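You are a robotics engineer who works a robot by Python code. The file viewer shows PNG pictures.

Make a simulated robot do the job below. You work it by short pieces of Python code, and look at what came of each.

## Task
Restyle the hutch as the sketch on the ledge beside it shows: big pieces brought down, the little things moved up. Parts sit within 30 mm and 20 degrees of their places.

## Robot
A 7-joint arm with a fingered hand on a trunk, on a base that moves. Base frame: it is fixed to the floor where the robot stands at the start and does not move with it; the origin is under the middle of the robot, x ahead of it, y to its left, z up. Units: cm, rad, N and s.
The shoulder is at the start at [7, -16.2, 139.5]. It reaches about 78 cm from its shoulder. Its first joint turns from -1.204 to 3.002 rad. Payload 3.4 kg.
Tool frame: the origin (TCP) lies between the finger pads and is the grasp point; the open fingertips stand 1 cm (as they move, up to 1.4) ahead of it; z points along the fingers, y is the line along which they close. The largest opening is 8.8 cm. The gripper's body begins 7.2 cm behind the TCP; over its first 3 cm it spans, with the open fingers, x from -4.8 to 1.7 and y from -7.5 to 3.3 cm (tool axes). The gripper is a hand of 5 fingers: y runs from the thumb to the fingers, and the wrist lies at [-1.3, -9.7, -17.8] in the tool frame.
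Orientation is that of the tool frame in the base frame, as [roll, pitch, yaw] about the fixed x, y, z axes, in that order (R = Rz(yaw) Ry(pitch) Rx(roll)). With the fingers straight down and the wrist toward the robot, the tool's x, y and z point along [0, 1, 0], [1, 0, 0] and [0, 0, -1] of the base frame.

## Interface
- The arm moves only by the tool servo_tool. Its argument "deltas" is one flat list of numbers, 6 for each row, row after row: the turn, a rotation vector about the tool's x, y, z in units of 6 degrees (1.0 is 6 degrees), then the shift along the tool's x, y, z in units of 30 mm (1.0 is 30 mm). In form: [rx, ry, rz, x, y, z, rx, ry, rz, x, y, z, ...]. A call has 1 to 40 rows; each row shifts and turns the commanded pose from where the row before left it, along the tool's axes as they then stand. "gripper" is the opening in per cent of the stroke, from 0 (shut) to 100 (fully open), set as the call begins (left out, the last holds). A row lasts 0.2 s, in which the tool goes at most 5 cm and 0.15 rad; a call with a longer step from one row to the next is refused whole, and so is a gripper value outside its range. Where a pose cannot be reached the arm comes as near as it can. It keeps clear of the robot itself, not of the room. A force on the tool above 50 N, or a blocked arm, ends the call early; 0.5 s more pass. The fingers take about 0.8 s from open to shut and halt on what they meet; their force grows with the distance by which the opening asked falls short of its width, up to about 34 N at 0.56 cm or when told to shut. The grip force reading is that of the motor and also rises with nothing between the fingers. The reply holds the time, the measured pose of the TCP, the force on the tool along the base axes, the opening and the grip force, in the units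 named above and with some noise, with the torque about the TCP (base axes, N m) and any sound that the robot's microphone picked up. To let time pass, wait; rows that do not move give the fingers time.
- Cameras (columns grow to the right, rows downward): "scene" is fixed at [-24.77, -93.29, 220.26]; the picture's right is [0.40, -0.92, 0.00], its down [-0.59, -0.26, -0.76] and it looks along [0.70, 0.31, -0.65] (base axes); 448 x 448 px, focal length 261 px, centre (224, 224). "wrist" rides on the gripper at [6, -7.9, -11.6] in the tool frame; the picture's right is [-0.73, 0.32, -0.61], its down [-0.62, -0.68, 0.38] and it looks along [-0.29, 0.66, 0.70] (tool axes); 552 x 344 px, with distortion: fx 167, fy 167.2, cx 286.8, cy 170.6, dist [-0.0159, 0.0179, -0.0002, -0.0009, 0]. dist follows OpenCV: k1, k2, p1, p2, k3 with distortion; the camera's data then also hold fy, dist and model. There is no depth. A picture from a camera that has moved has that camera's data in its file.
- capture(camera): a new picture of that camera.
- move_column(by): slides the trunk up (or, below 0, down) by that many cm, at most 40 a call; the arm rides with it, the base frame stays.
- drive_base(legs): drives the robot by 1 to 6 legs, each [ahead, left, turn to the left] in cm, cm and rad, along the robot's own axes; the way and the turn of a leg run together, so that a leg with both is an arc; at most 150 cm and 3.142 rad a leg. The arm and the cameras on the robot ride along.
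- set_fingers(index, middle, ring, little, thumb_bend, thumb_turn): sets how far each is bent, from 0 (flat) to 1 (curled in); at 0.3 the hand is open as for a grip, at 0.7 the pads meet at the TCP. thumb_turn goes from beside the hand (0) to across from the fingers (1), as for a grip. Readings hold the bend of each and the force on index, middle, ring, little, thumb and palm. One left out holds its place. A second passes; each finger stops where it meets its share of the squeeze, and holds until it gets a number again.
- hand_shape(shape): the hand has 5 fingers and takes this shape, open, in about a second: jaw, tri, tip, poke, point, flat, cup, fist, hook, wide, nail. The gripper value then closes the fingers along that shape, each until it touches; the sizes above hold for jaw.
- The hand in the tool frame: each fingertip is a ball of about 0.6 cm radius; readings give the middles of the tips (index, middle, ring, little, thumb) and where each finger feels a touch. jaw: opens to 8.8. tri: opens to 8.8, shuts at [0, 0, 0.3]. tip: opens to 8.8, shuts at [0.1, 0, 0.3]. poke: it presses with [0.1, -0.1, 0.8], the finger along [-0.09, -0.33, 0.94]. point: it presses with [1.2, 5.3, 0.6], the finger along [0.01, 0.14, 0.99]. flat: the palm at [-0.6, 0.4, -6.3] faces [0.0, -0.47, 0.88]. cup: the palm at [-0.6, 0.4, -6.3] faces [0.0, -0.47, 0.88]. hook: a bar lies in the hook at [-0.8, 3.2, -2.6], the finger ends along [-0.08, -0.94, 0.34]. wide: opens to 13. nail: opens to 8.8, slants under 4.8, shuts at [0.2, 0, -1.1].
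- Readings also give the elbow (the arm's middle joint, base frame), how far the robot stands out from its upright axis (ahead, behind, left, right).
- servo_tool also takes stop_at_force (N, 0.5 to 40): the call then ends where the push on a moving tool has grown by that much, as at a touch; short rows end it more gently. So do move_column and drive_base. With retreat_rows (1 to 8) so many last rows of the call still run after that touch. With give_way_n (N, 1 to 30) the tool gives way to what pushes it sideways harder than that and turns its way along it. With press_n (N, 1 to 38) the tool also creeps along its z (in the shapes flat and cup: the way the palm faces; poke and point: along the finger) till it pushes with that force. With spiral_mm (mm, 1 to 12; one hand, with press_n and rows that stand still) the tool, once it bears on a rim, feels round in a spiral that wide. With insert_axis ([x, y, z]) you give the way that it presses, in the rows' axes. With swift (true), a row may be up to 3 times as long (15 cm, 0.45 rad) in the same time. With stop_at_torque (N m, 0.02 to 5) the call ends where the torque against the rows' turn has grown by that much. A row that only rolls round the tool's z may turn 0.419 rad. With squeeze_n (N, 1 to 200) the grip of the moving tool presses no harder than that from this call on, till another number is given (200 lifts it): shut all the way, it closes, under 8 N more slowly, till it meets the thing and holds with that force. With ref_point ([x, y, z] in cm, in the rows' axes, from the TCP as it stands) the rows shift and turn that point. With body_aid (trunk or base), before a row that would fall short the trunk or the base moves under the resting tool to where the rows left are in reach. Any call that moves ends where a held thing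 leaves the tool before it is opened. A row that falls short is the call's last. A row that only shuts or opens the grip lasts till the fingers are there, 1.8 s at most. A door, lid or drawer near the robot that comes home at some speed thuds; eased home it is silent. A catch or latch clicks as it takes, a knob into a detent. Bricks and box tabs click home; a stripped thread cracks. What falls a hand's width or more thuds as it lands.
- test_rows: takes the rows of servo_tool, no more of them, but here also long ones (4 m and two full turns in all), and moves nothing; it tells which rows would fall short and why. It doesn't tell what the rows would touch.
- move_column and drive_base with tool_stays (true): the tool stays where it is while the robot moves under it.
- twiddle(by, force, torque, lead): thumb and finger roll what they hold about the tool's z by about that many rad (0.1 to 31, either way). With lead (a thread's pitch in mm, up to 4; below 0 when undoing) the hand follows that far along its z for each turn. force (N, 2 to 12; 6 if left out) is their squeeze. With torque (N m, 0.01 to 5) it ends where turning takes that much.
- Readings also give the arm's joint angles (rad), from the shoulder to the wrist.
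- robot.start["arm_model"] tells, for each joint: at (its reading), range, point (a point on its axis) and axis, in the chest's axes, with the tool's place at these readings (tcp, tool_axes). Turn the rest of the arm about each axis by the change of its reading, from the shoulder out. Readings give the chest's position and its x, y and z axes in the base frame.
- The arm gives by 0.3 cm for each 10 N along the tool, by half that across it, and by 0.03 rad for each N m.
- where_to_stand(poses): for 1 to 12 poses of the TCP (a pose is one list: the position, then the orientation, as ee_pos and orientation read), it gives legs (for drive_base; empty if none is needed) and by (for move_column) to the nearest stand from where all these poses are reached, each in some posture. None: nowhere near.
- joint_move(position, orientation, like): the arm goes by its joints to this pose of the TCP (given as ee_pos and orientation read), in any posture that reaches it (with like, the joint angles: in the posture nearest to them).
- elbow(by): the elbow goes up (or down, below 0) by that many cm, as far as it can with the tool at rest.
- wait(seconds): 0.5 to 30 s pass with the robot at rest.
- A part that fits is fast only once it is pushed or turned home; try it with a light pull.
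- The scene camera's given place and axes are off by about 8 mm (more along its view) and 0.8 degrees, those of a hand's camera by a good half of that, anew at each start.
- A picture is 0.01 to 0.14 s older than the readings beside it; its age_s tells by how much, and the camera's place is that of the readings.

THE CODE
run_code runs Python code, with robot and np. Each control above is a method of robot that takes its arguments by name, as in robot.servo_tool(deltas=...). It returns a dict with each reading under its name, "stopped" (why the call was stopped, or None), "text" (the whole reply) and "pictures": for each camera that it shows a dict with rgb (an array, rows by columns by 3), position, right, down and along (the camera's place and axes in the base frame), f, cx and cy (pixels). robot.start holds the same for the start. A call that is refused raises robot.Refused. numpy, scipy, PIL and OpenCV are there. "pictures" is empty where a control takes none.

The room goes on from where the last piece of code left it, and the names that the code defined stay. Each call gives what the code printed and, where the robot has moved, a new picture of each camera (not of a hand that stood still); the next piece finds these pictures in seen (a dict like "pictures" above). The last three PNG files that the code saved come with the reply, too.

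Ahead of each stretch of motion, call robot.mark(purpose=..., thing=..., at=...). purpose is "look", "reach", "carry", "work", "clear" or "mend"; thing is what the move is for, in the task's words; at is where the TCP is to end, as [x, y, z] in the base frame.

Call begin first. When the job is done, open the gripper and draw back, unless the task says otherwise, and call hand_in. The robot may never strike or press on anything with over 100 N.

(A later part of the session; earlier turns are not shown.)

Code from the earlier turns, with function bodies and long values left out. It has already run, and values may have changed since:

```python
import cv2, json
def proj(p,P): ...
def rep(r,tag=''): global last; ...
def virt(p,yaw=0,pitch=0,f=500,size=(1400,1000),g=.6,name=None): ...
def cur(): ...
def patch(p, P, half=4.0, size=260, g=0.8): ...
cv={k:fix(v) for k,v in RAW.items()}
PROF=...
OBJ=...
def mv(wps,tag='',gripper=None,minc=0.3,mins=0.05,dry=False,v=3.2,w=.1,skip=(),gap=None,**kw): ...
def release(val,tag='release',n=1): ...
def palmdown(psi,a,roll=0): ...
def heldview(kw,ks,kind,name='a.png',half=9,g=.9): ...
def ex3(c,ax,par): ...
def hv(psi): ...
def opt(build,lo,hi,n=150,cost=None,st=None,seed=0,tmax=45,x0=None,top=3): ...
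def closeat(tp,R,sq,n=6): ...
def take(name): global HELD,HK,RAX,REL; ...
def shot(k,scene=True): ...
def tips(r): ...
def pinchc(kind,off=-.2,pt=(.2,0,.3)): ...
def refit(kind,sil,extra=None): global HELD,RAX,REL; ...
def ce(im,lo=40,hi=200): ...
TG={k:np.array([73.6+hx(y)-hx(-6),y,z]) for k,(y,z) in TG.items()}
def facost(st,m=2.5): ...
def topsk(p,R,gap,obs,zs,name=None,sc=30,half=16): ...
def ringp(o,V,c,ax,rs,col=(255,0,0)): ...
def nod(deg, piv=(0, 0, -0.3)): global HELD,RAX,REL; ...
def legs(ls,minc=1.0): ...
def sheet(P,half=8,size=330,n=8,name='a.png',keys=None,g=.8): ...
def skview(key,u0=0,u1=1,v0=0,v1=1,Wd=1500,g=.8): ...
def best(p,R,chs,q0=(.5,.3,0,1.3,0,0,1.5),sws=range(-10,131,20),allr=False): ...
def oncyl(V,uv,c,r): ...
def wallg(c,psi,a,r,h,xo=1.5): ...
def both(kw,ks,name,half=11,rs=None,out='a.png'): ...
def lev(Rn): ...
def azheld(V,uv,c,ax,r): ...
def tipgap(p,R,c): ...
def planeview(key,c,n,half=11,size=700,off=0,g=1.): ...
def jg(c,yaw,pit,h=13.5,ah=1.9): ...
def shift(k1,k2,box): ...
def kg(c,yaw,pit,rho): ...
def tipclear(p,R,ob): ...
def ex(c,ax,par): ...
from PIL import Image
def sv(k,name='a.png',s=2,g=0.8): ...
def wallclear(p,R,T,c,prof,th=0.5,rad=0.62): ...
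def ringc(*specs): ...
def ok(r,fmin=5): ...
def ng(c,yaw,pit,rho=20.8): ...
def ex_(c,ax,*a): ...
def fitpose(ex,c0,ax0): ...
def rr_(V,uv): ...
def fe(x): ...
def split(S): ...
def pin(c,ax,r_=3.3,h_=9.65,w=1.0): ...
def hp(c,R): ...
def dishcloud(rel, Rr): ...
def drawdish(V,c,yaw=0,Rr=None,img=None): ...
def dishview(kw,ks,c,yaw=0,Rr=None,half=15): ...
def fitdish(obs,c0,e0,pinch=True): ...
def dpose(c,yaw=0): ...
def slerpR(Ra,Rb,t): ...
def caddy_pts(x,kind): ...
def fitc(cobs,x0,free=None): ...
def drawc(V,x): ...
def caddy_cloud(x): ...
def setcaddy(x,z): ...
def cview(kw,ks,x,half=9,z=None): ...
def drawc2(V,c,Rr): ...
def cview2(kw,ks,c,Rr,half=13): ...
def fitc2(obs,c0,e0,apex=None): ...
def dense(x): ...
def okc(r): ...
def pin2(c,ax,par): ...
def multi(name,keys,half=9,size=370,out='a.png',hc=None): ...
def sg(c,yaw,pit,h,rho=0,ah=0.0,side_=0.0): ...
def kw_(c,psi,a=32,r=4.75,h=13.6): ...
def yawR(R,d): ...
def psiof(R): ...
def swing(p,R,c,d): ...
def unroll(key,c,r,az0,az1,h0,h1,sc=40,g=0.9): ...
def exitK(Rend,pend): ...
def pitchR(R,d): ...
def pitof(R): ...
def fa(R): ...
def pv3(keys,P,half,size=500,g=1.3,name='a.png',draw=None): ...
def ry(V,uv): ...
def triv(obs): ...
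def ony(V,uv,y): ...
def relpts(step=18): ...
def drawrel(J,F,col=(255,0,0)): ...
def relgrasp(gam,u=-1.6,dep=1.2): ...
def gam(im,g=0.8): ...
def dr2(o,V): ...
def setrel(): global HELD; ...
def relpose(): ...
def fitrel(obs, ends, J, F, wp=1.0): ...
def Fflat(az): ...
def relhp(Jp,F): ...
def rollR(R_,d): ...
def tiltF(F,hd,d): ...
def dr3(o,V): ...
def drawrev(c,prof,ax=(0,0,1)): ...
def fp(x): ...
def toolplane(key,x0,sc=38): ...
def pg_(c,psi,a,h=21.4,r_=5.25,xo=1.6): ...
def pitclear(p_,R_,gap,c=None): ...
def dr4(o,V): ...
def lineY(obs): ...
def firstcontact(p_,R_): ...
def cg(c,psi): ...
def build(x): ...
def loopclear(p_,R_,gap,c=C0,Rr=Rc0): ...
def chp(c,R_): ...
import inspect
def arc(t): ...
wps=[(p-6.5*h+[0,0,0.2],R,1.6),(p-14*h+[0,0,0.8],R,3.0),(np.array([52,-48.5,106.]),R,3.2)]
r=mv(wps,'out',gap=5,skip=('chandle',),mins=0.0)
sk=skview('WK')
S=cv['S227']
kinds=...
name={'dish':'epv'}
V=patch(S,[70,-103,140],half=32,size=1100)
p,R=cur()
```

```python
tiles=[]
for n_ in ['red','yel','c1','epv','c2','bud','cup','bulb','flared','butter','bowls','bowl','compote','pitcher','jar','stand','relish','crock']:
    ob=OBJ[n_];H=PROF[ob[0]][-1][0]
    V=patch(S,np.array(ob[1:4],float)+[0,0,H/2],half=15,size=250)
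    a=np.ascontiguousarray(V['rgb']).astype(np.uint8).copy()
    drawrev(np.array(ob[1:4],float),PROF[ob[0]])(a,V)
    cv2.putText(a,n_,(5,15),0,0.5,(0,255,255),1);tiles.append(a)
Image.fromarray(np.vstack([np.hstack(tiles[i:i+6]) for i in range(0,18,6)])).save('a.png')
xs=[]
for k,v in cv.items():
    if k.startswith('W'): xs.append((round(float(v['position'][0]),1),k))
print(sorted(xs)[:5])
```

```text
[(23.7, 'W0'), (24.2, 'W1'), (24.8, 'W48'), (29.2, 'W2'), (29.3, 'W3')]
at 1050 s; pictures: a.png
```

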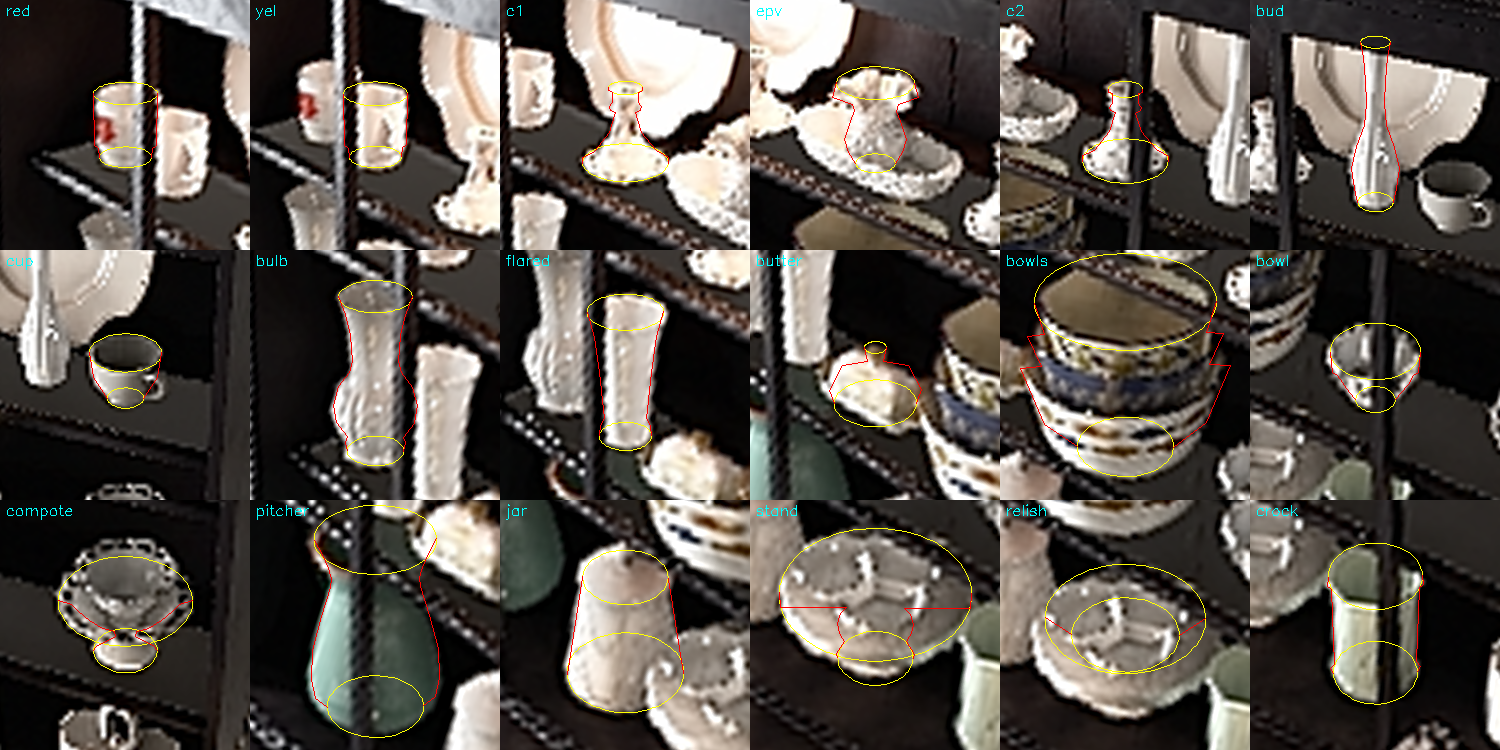

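```python
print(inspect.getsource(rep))
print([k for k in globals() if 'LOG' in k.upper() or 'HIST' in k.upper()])
print(sorted([(round(float(v['position'][0]),1),round(float(v['position'][1]),1),k) for k,v in cv.items() if k.startswith('W')])[:14])
V=virt(S,55,62,330,(1000,1000),.7)
Image.fromarray(np.ascontiguousarray(V['rgb']).astype(np.uint8)).save('a.png')
for P_ in [(-26,-34,0),(-40,-34,0),(-26,-8,0),(-26,-60,0)]: print(P_,proj(V,np.array(P_,float)),proj(S,np.array(P_,float)))
```

```text
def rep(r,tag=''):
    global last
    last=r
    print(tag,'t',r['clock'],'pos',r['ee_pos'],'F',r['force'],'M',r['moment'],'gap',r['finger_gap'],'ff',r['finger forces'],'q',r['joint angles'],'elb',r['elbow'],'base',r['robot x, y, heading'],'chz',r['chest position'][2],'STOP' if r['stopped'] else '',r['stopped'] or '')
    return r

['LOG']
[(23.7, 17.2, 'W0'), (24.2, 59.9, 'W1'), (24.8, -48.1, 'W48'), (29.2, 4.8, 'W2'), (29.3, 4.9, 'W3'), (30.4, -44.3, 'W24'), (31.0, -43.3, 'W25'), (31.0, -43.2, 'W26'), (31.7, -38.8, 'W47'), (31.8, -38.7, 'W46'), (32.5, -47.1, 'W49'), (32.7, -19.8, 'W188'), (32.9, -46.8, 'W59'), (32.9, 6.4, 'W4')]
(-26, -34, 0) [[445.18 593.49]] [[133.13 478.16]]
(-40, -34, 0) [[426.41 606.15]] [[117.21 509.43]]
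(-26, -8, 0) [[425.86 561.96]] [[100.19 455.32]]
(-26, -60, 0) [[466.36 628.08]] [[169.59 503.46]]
at 1050 s; pictures: a.png
```

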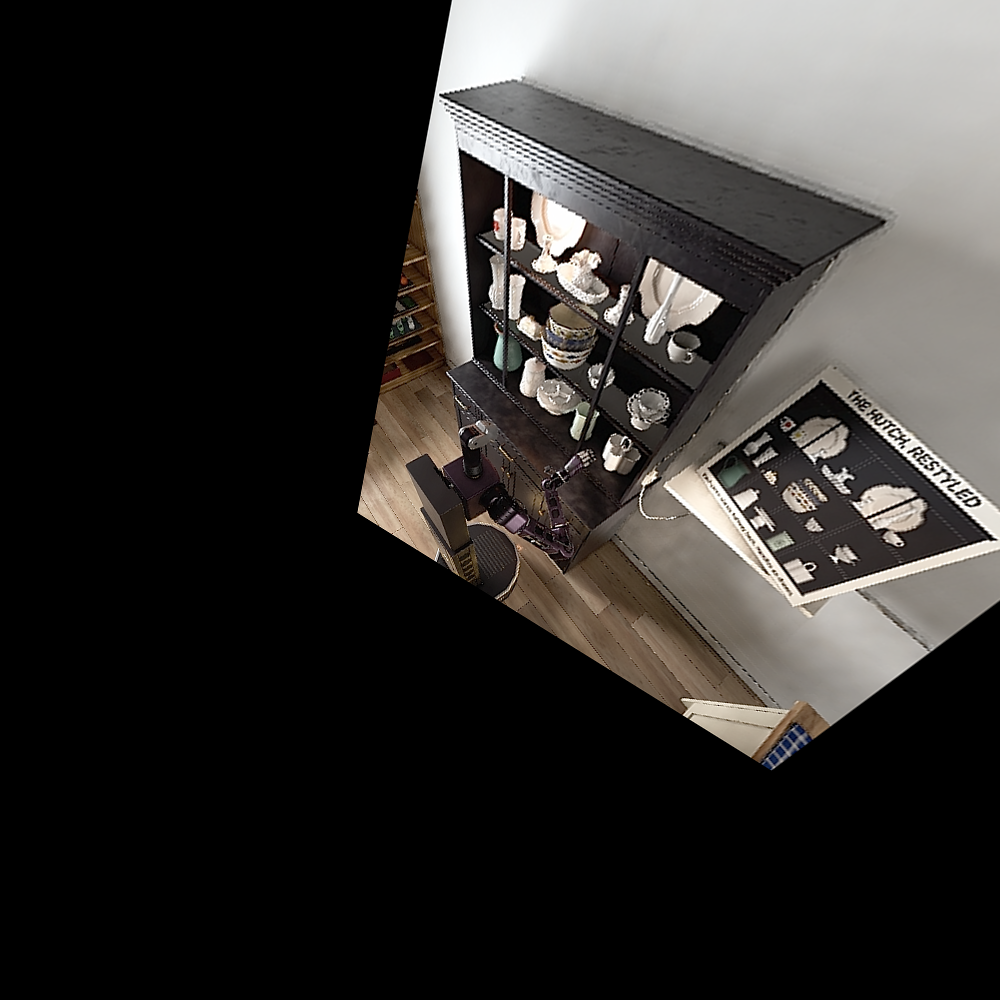

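```python
p,R=cur()
tgt=np.array([49.5,-48.2,106.3])
robot.mark(purpose='clear',thing='utensil caddy',at=[float(v) for v in tgt])
r=mv([(tgt,R,1.2)],'clear',gripper=100,mins=0.0)
print(r['text'])
shot(228)
V=patch(cv['S228'],[70,-8,128],half=75,size=1200)
Image.fromarray(np.ascontiguousarray(V['rgb']).astype(np.uint8)).save('c.png')
```

```text
clear(5 rows): []
  joints 0.1 {'lim': 0.1, 'j': 4.0, 'sig': 10.11, 'j2': 0.77, 'j6': -1.18, 'j4': 2.31, 'step': 0.03} step 0.03
clear t 1051.8 pos [49.35, -48.21, 105.99] F [0.6, 0.1, -0.3] M [0.0, -0.06, 0.01] gap 7.97 ff [0.0, 0.1, 0.0, 0.1, 0.1, 0.1] q [0.452, 0.735, -0.819, 2.409, -0.958, -1.187, 1.276] elb [19.18, -69.8, 91.67] base [-0.42, -34.0, -0.002] chz 112.71  
clock: 1051.8
ee_pos: [49.35, -48.21, 105.99]
orientation: [1.794, -0.001, 1.473]
force: [0.6, 0.1, -0.3]
moment: [0.0, -0.06, 0.01]
finger_gap: 7.97
gripper_force: 0.0
shape: jaw
bend: [0.31, 0.3, 0.3, 0.3, 0.35, 0.97]
finger forces: [0.0, 0.1, 0.0, 0.1, 0.1, 0.1]
fingertips: [[0.59, 4.91, 0.19], [-1.01, 4.97, 0.28], [-2.29, 5.06, -0.05], [-3.58, 4.75, -1.66], [0.0, -5.0, 0.09]]
joint angles: [0.452, 0.735, -0.819, 2.409, -0.958, -1.187, 1.276]
elbow: [19.18, -69.8, 91.67]
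joints allow a turn about the tool's z of: [1.222, -4.189]
trunk travel left (down, up): [-61.3, 32.7]
robot x, y, heading: [-0.42, -34.0, -0.002]
stands out: [51.7, 26.1, 26.1, 42.9]
chest position: [-0.08, -34.48, 112.71]
chest axes: [[1.0, -0.0027, -0.0004], [0.0027, 1.0, 0.0016], [0.0003, -0.0016, 1.0]]
at 1053 s; pictures: scene, wrist, c.png
```

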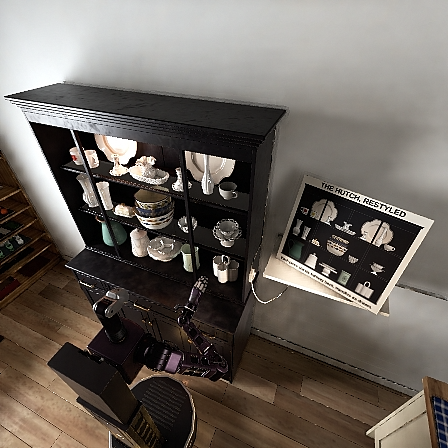

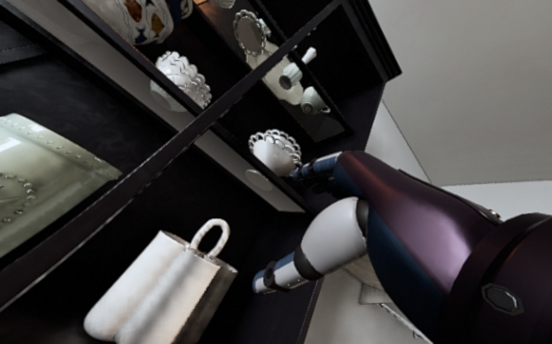

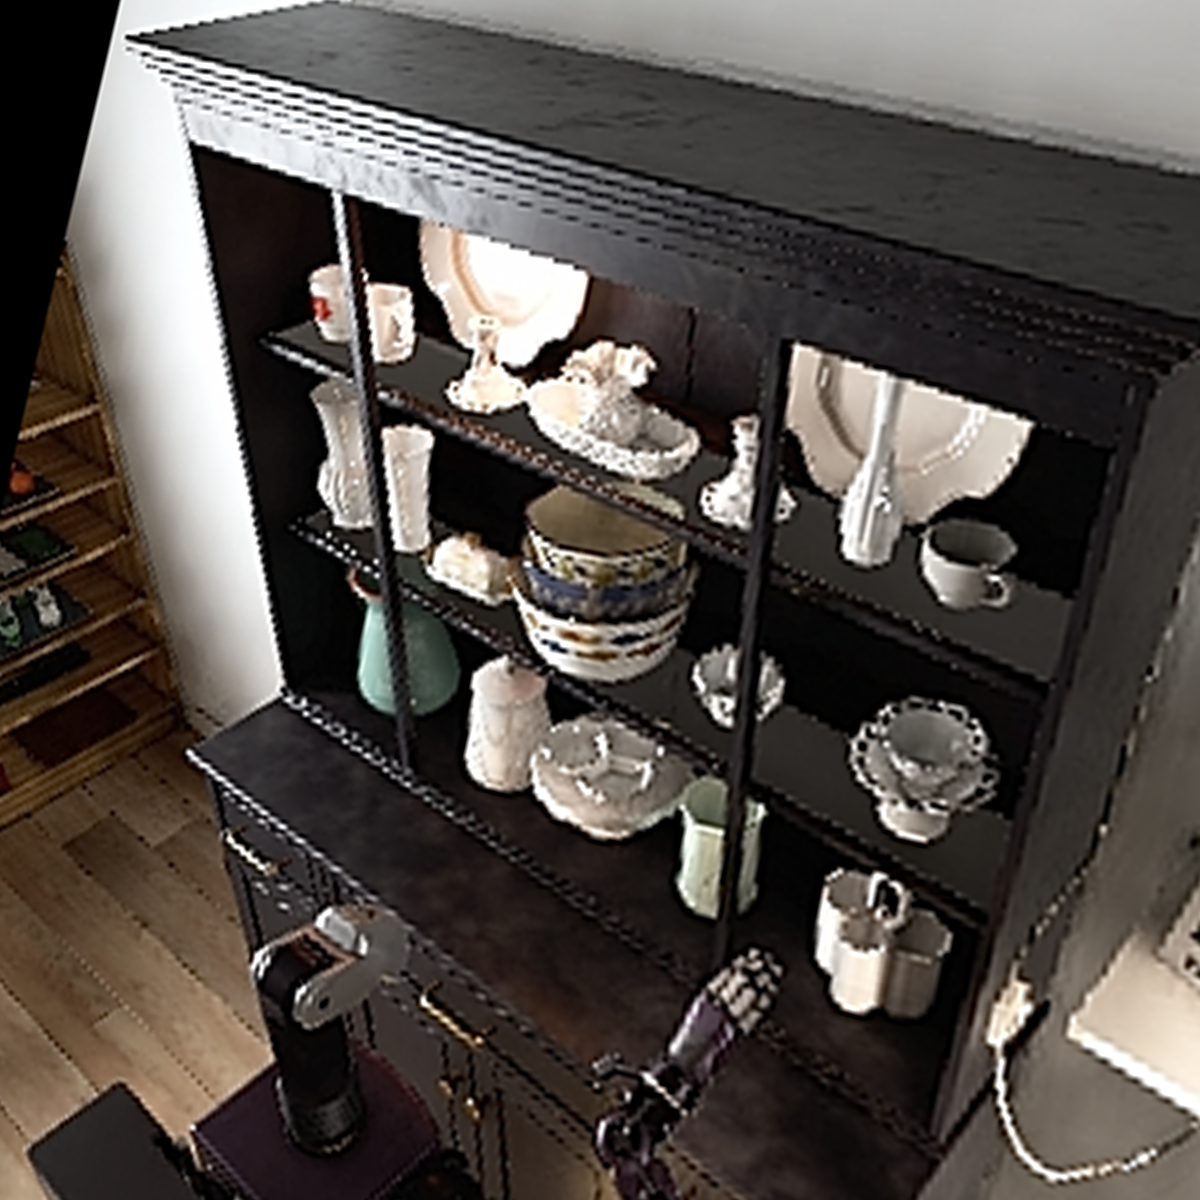

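Request:
hand_in()

```text
Handed in.
```

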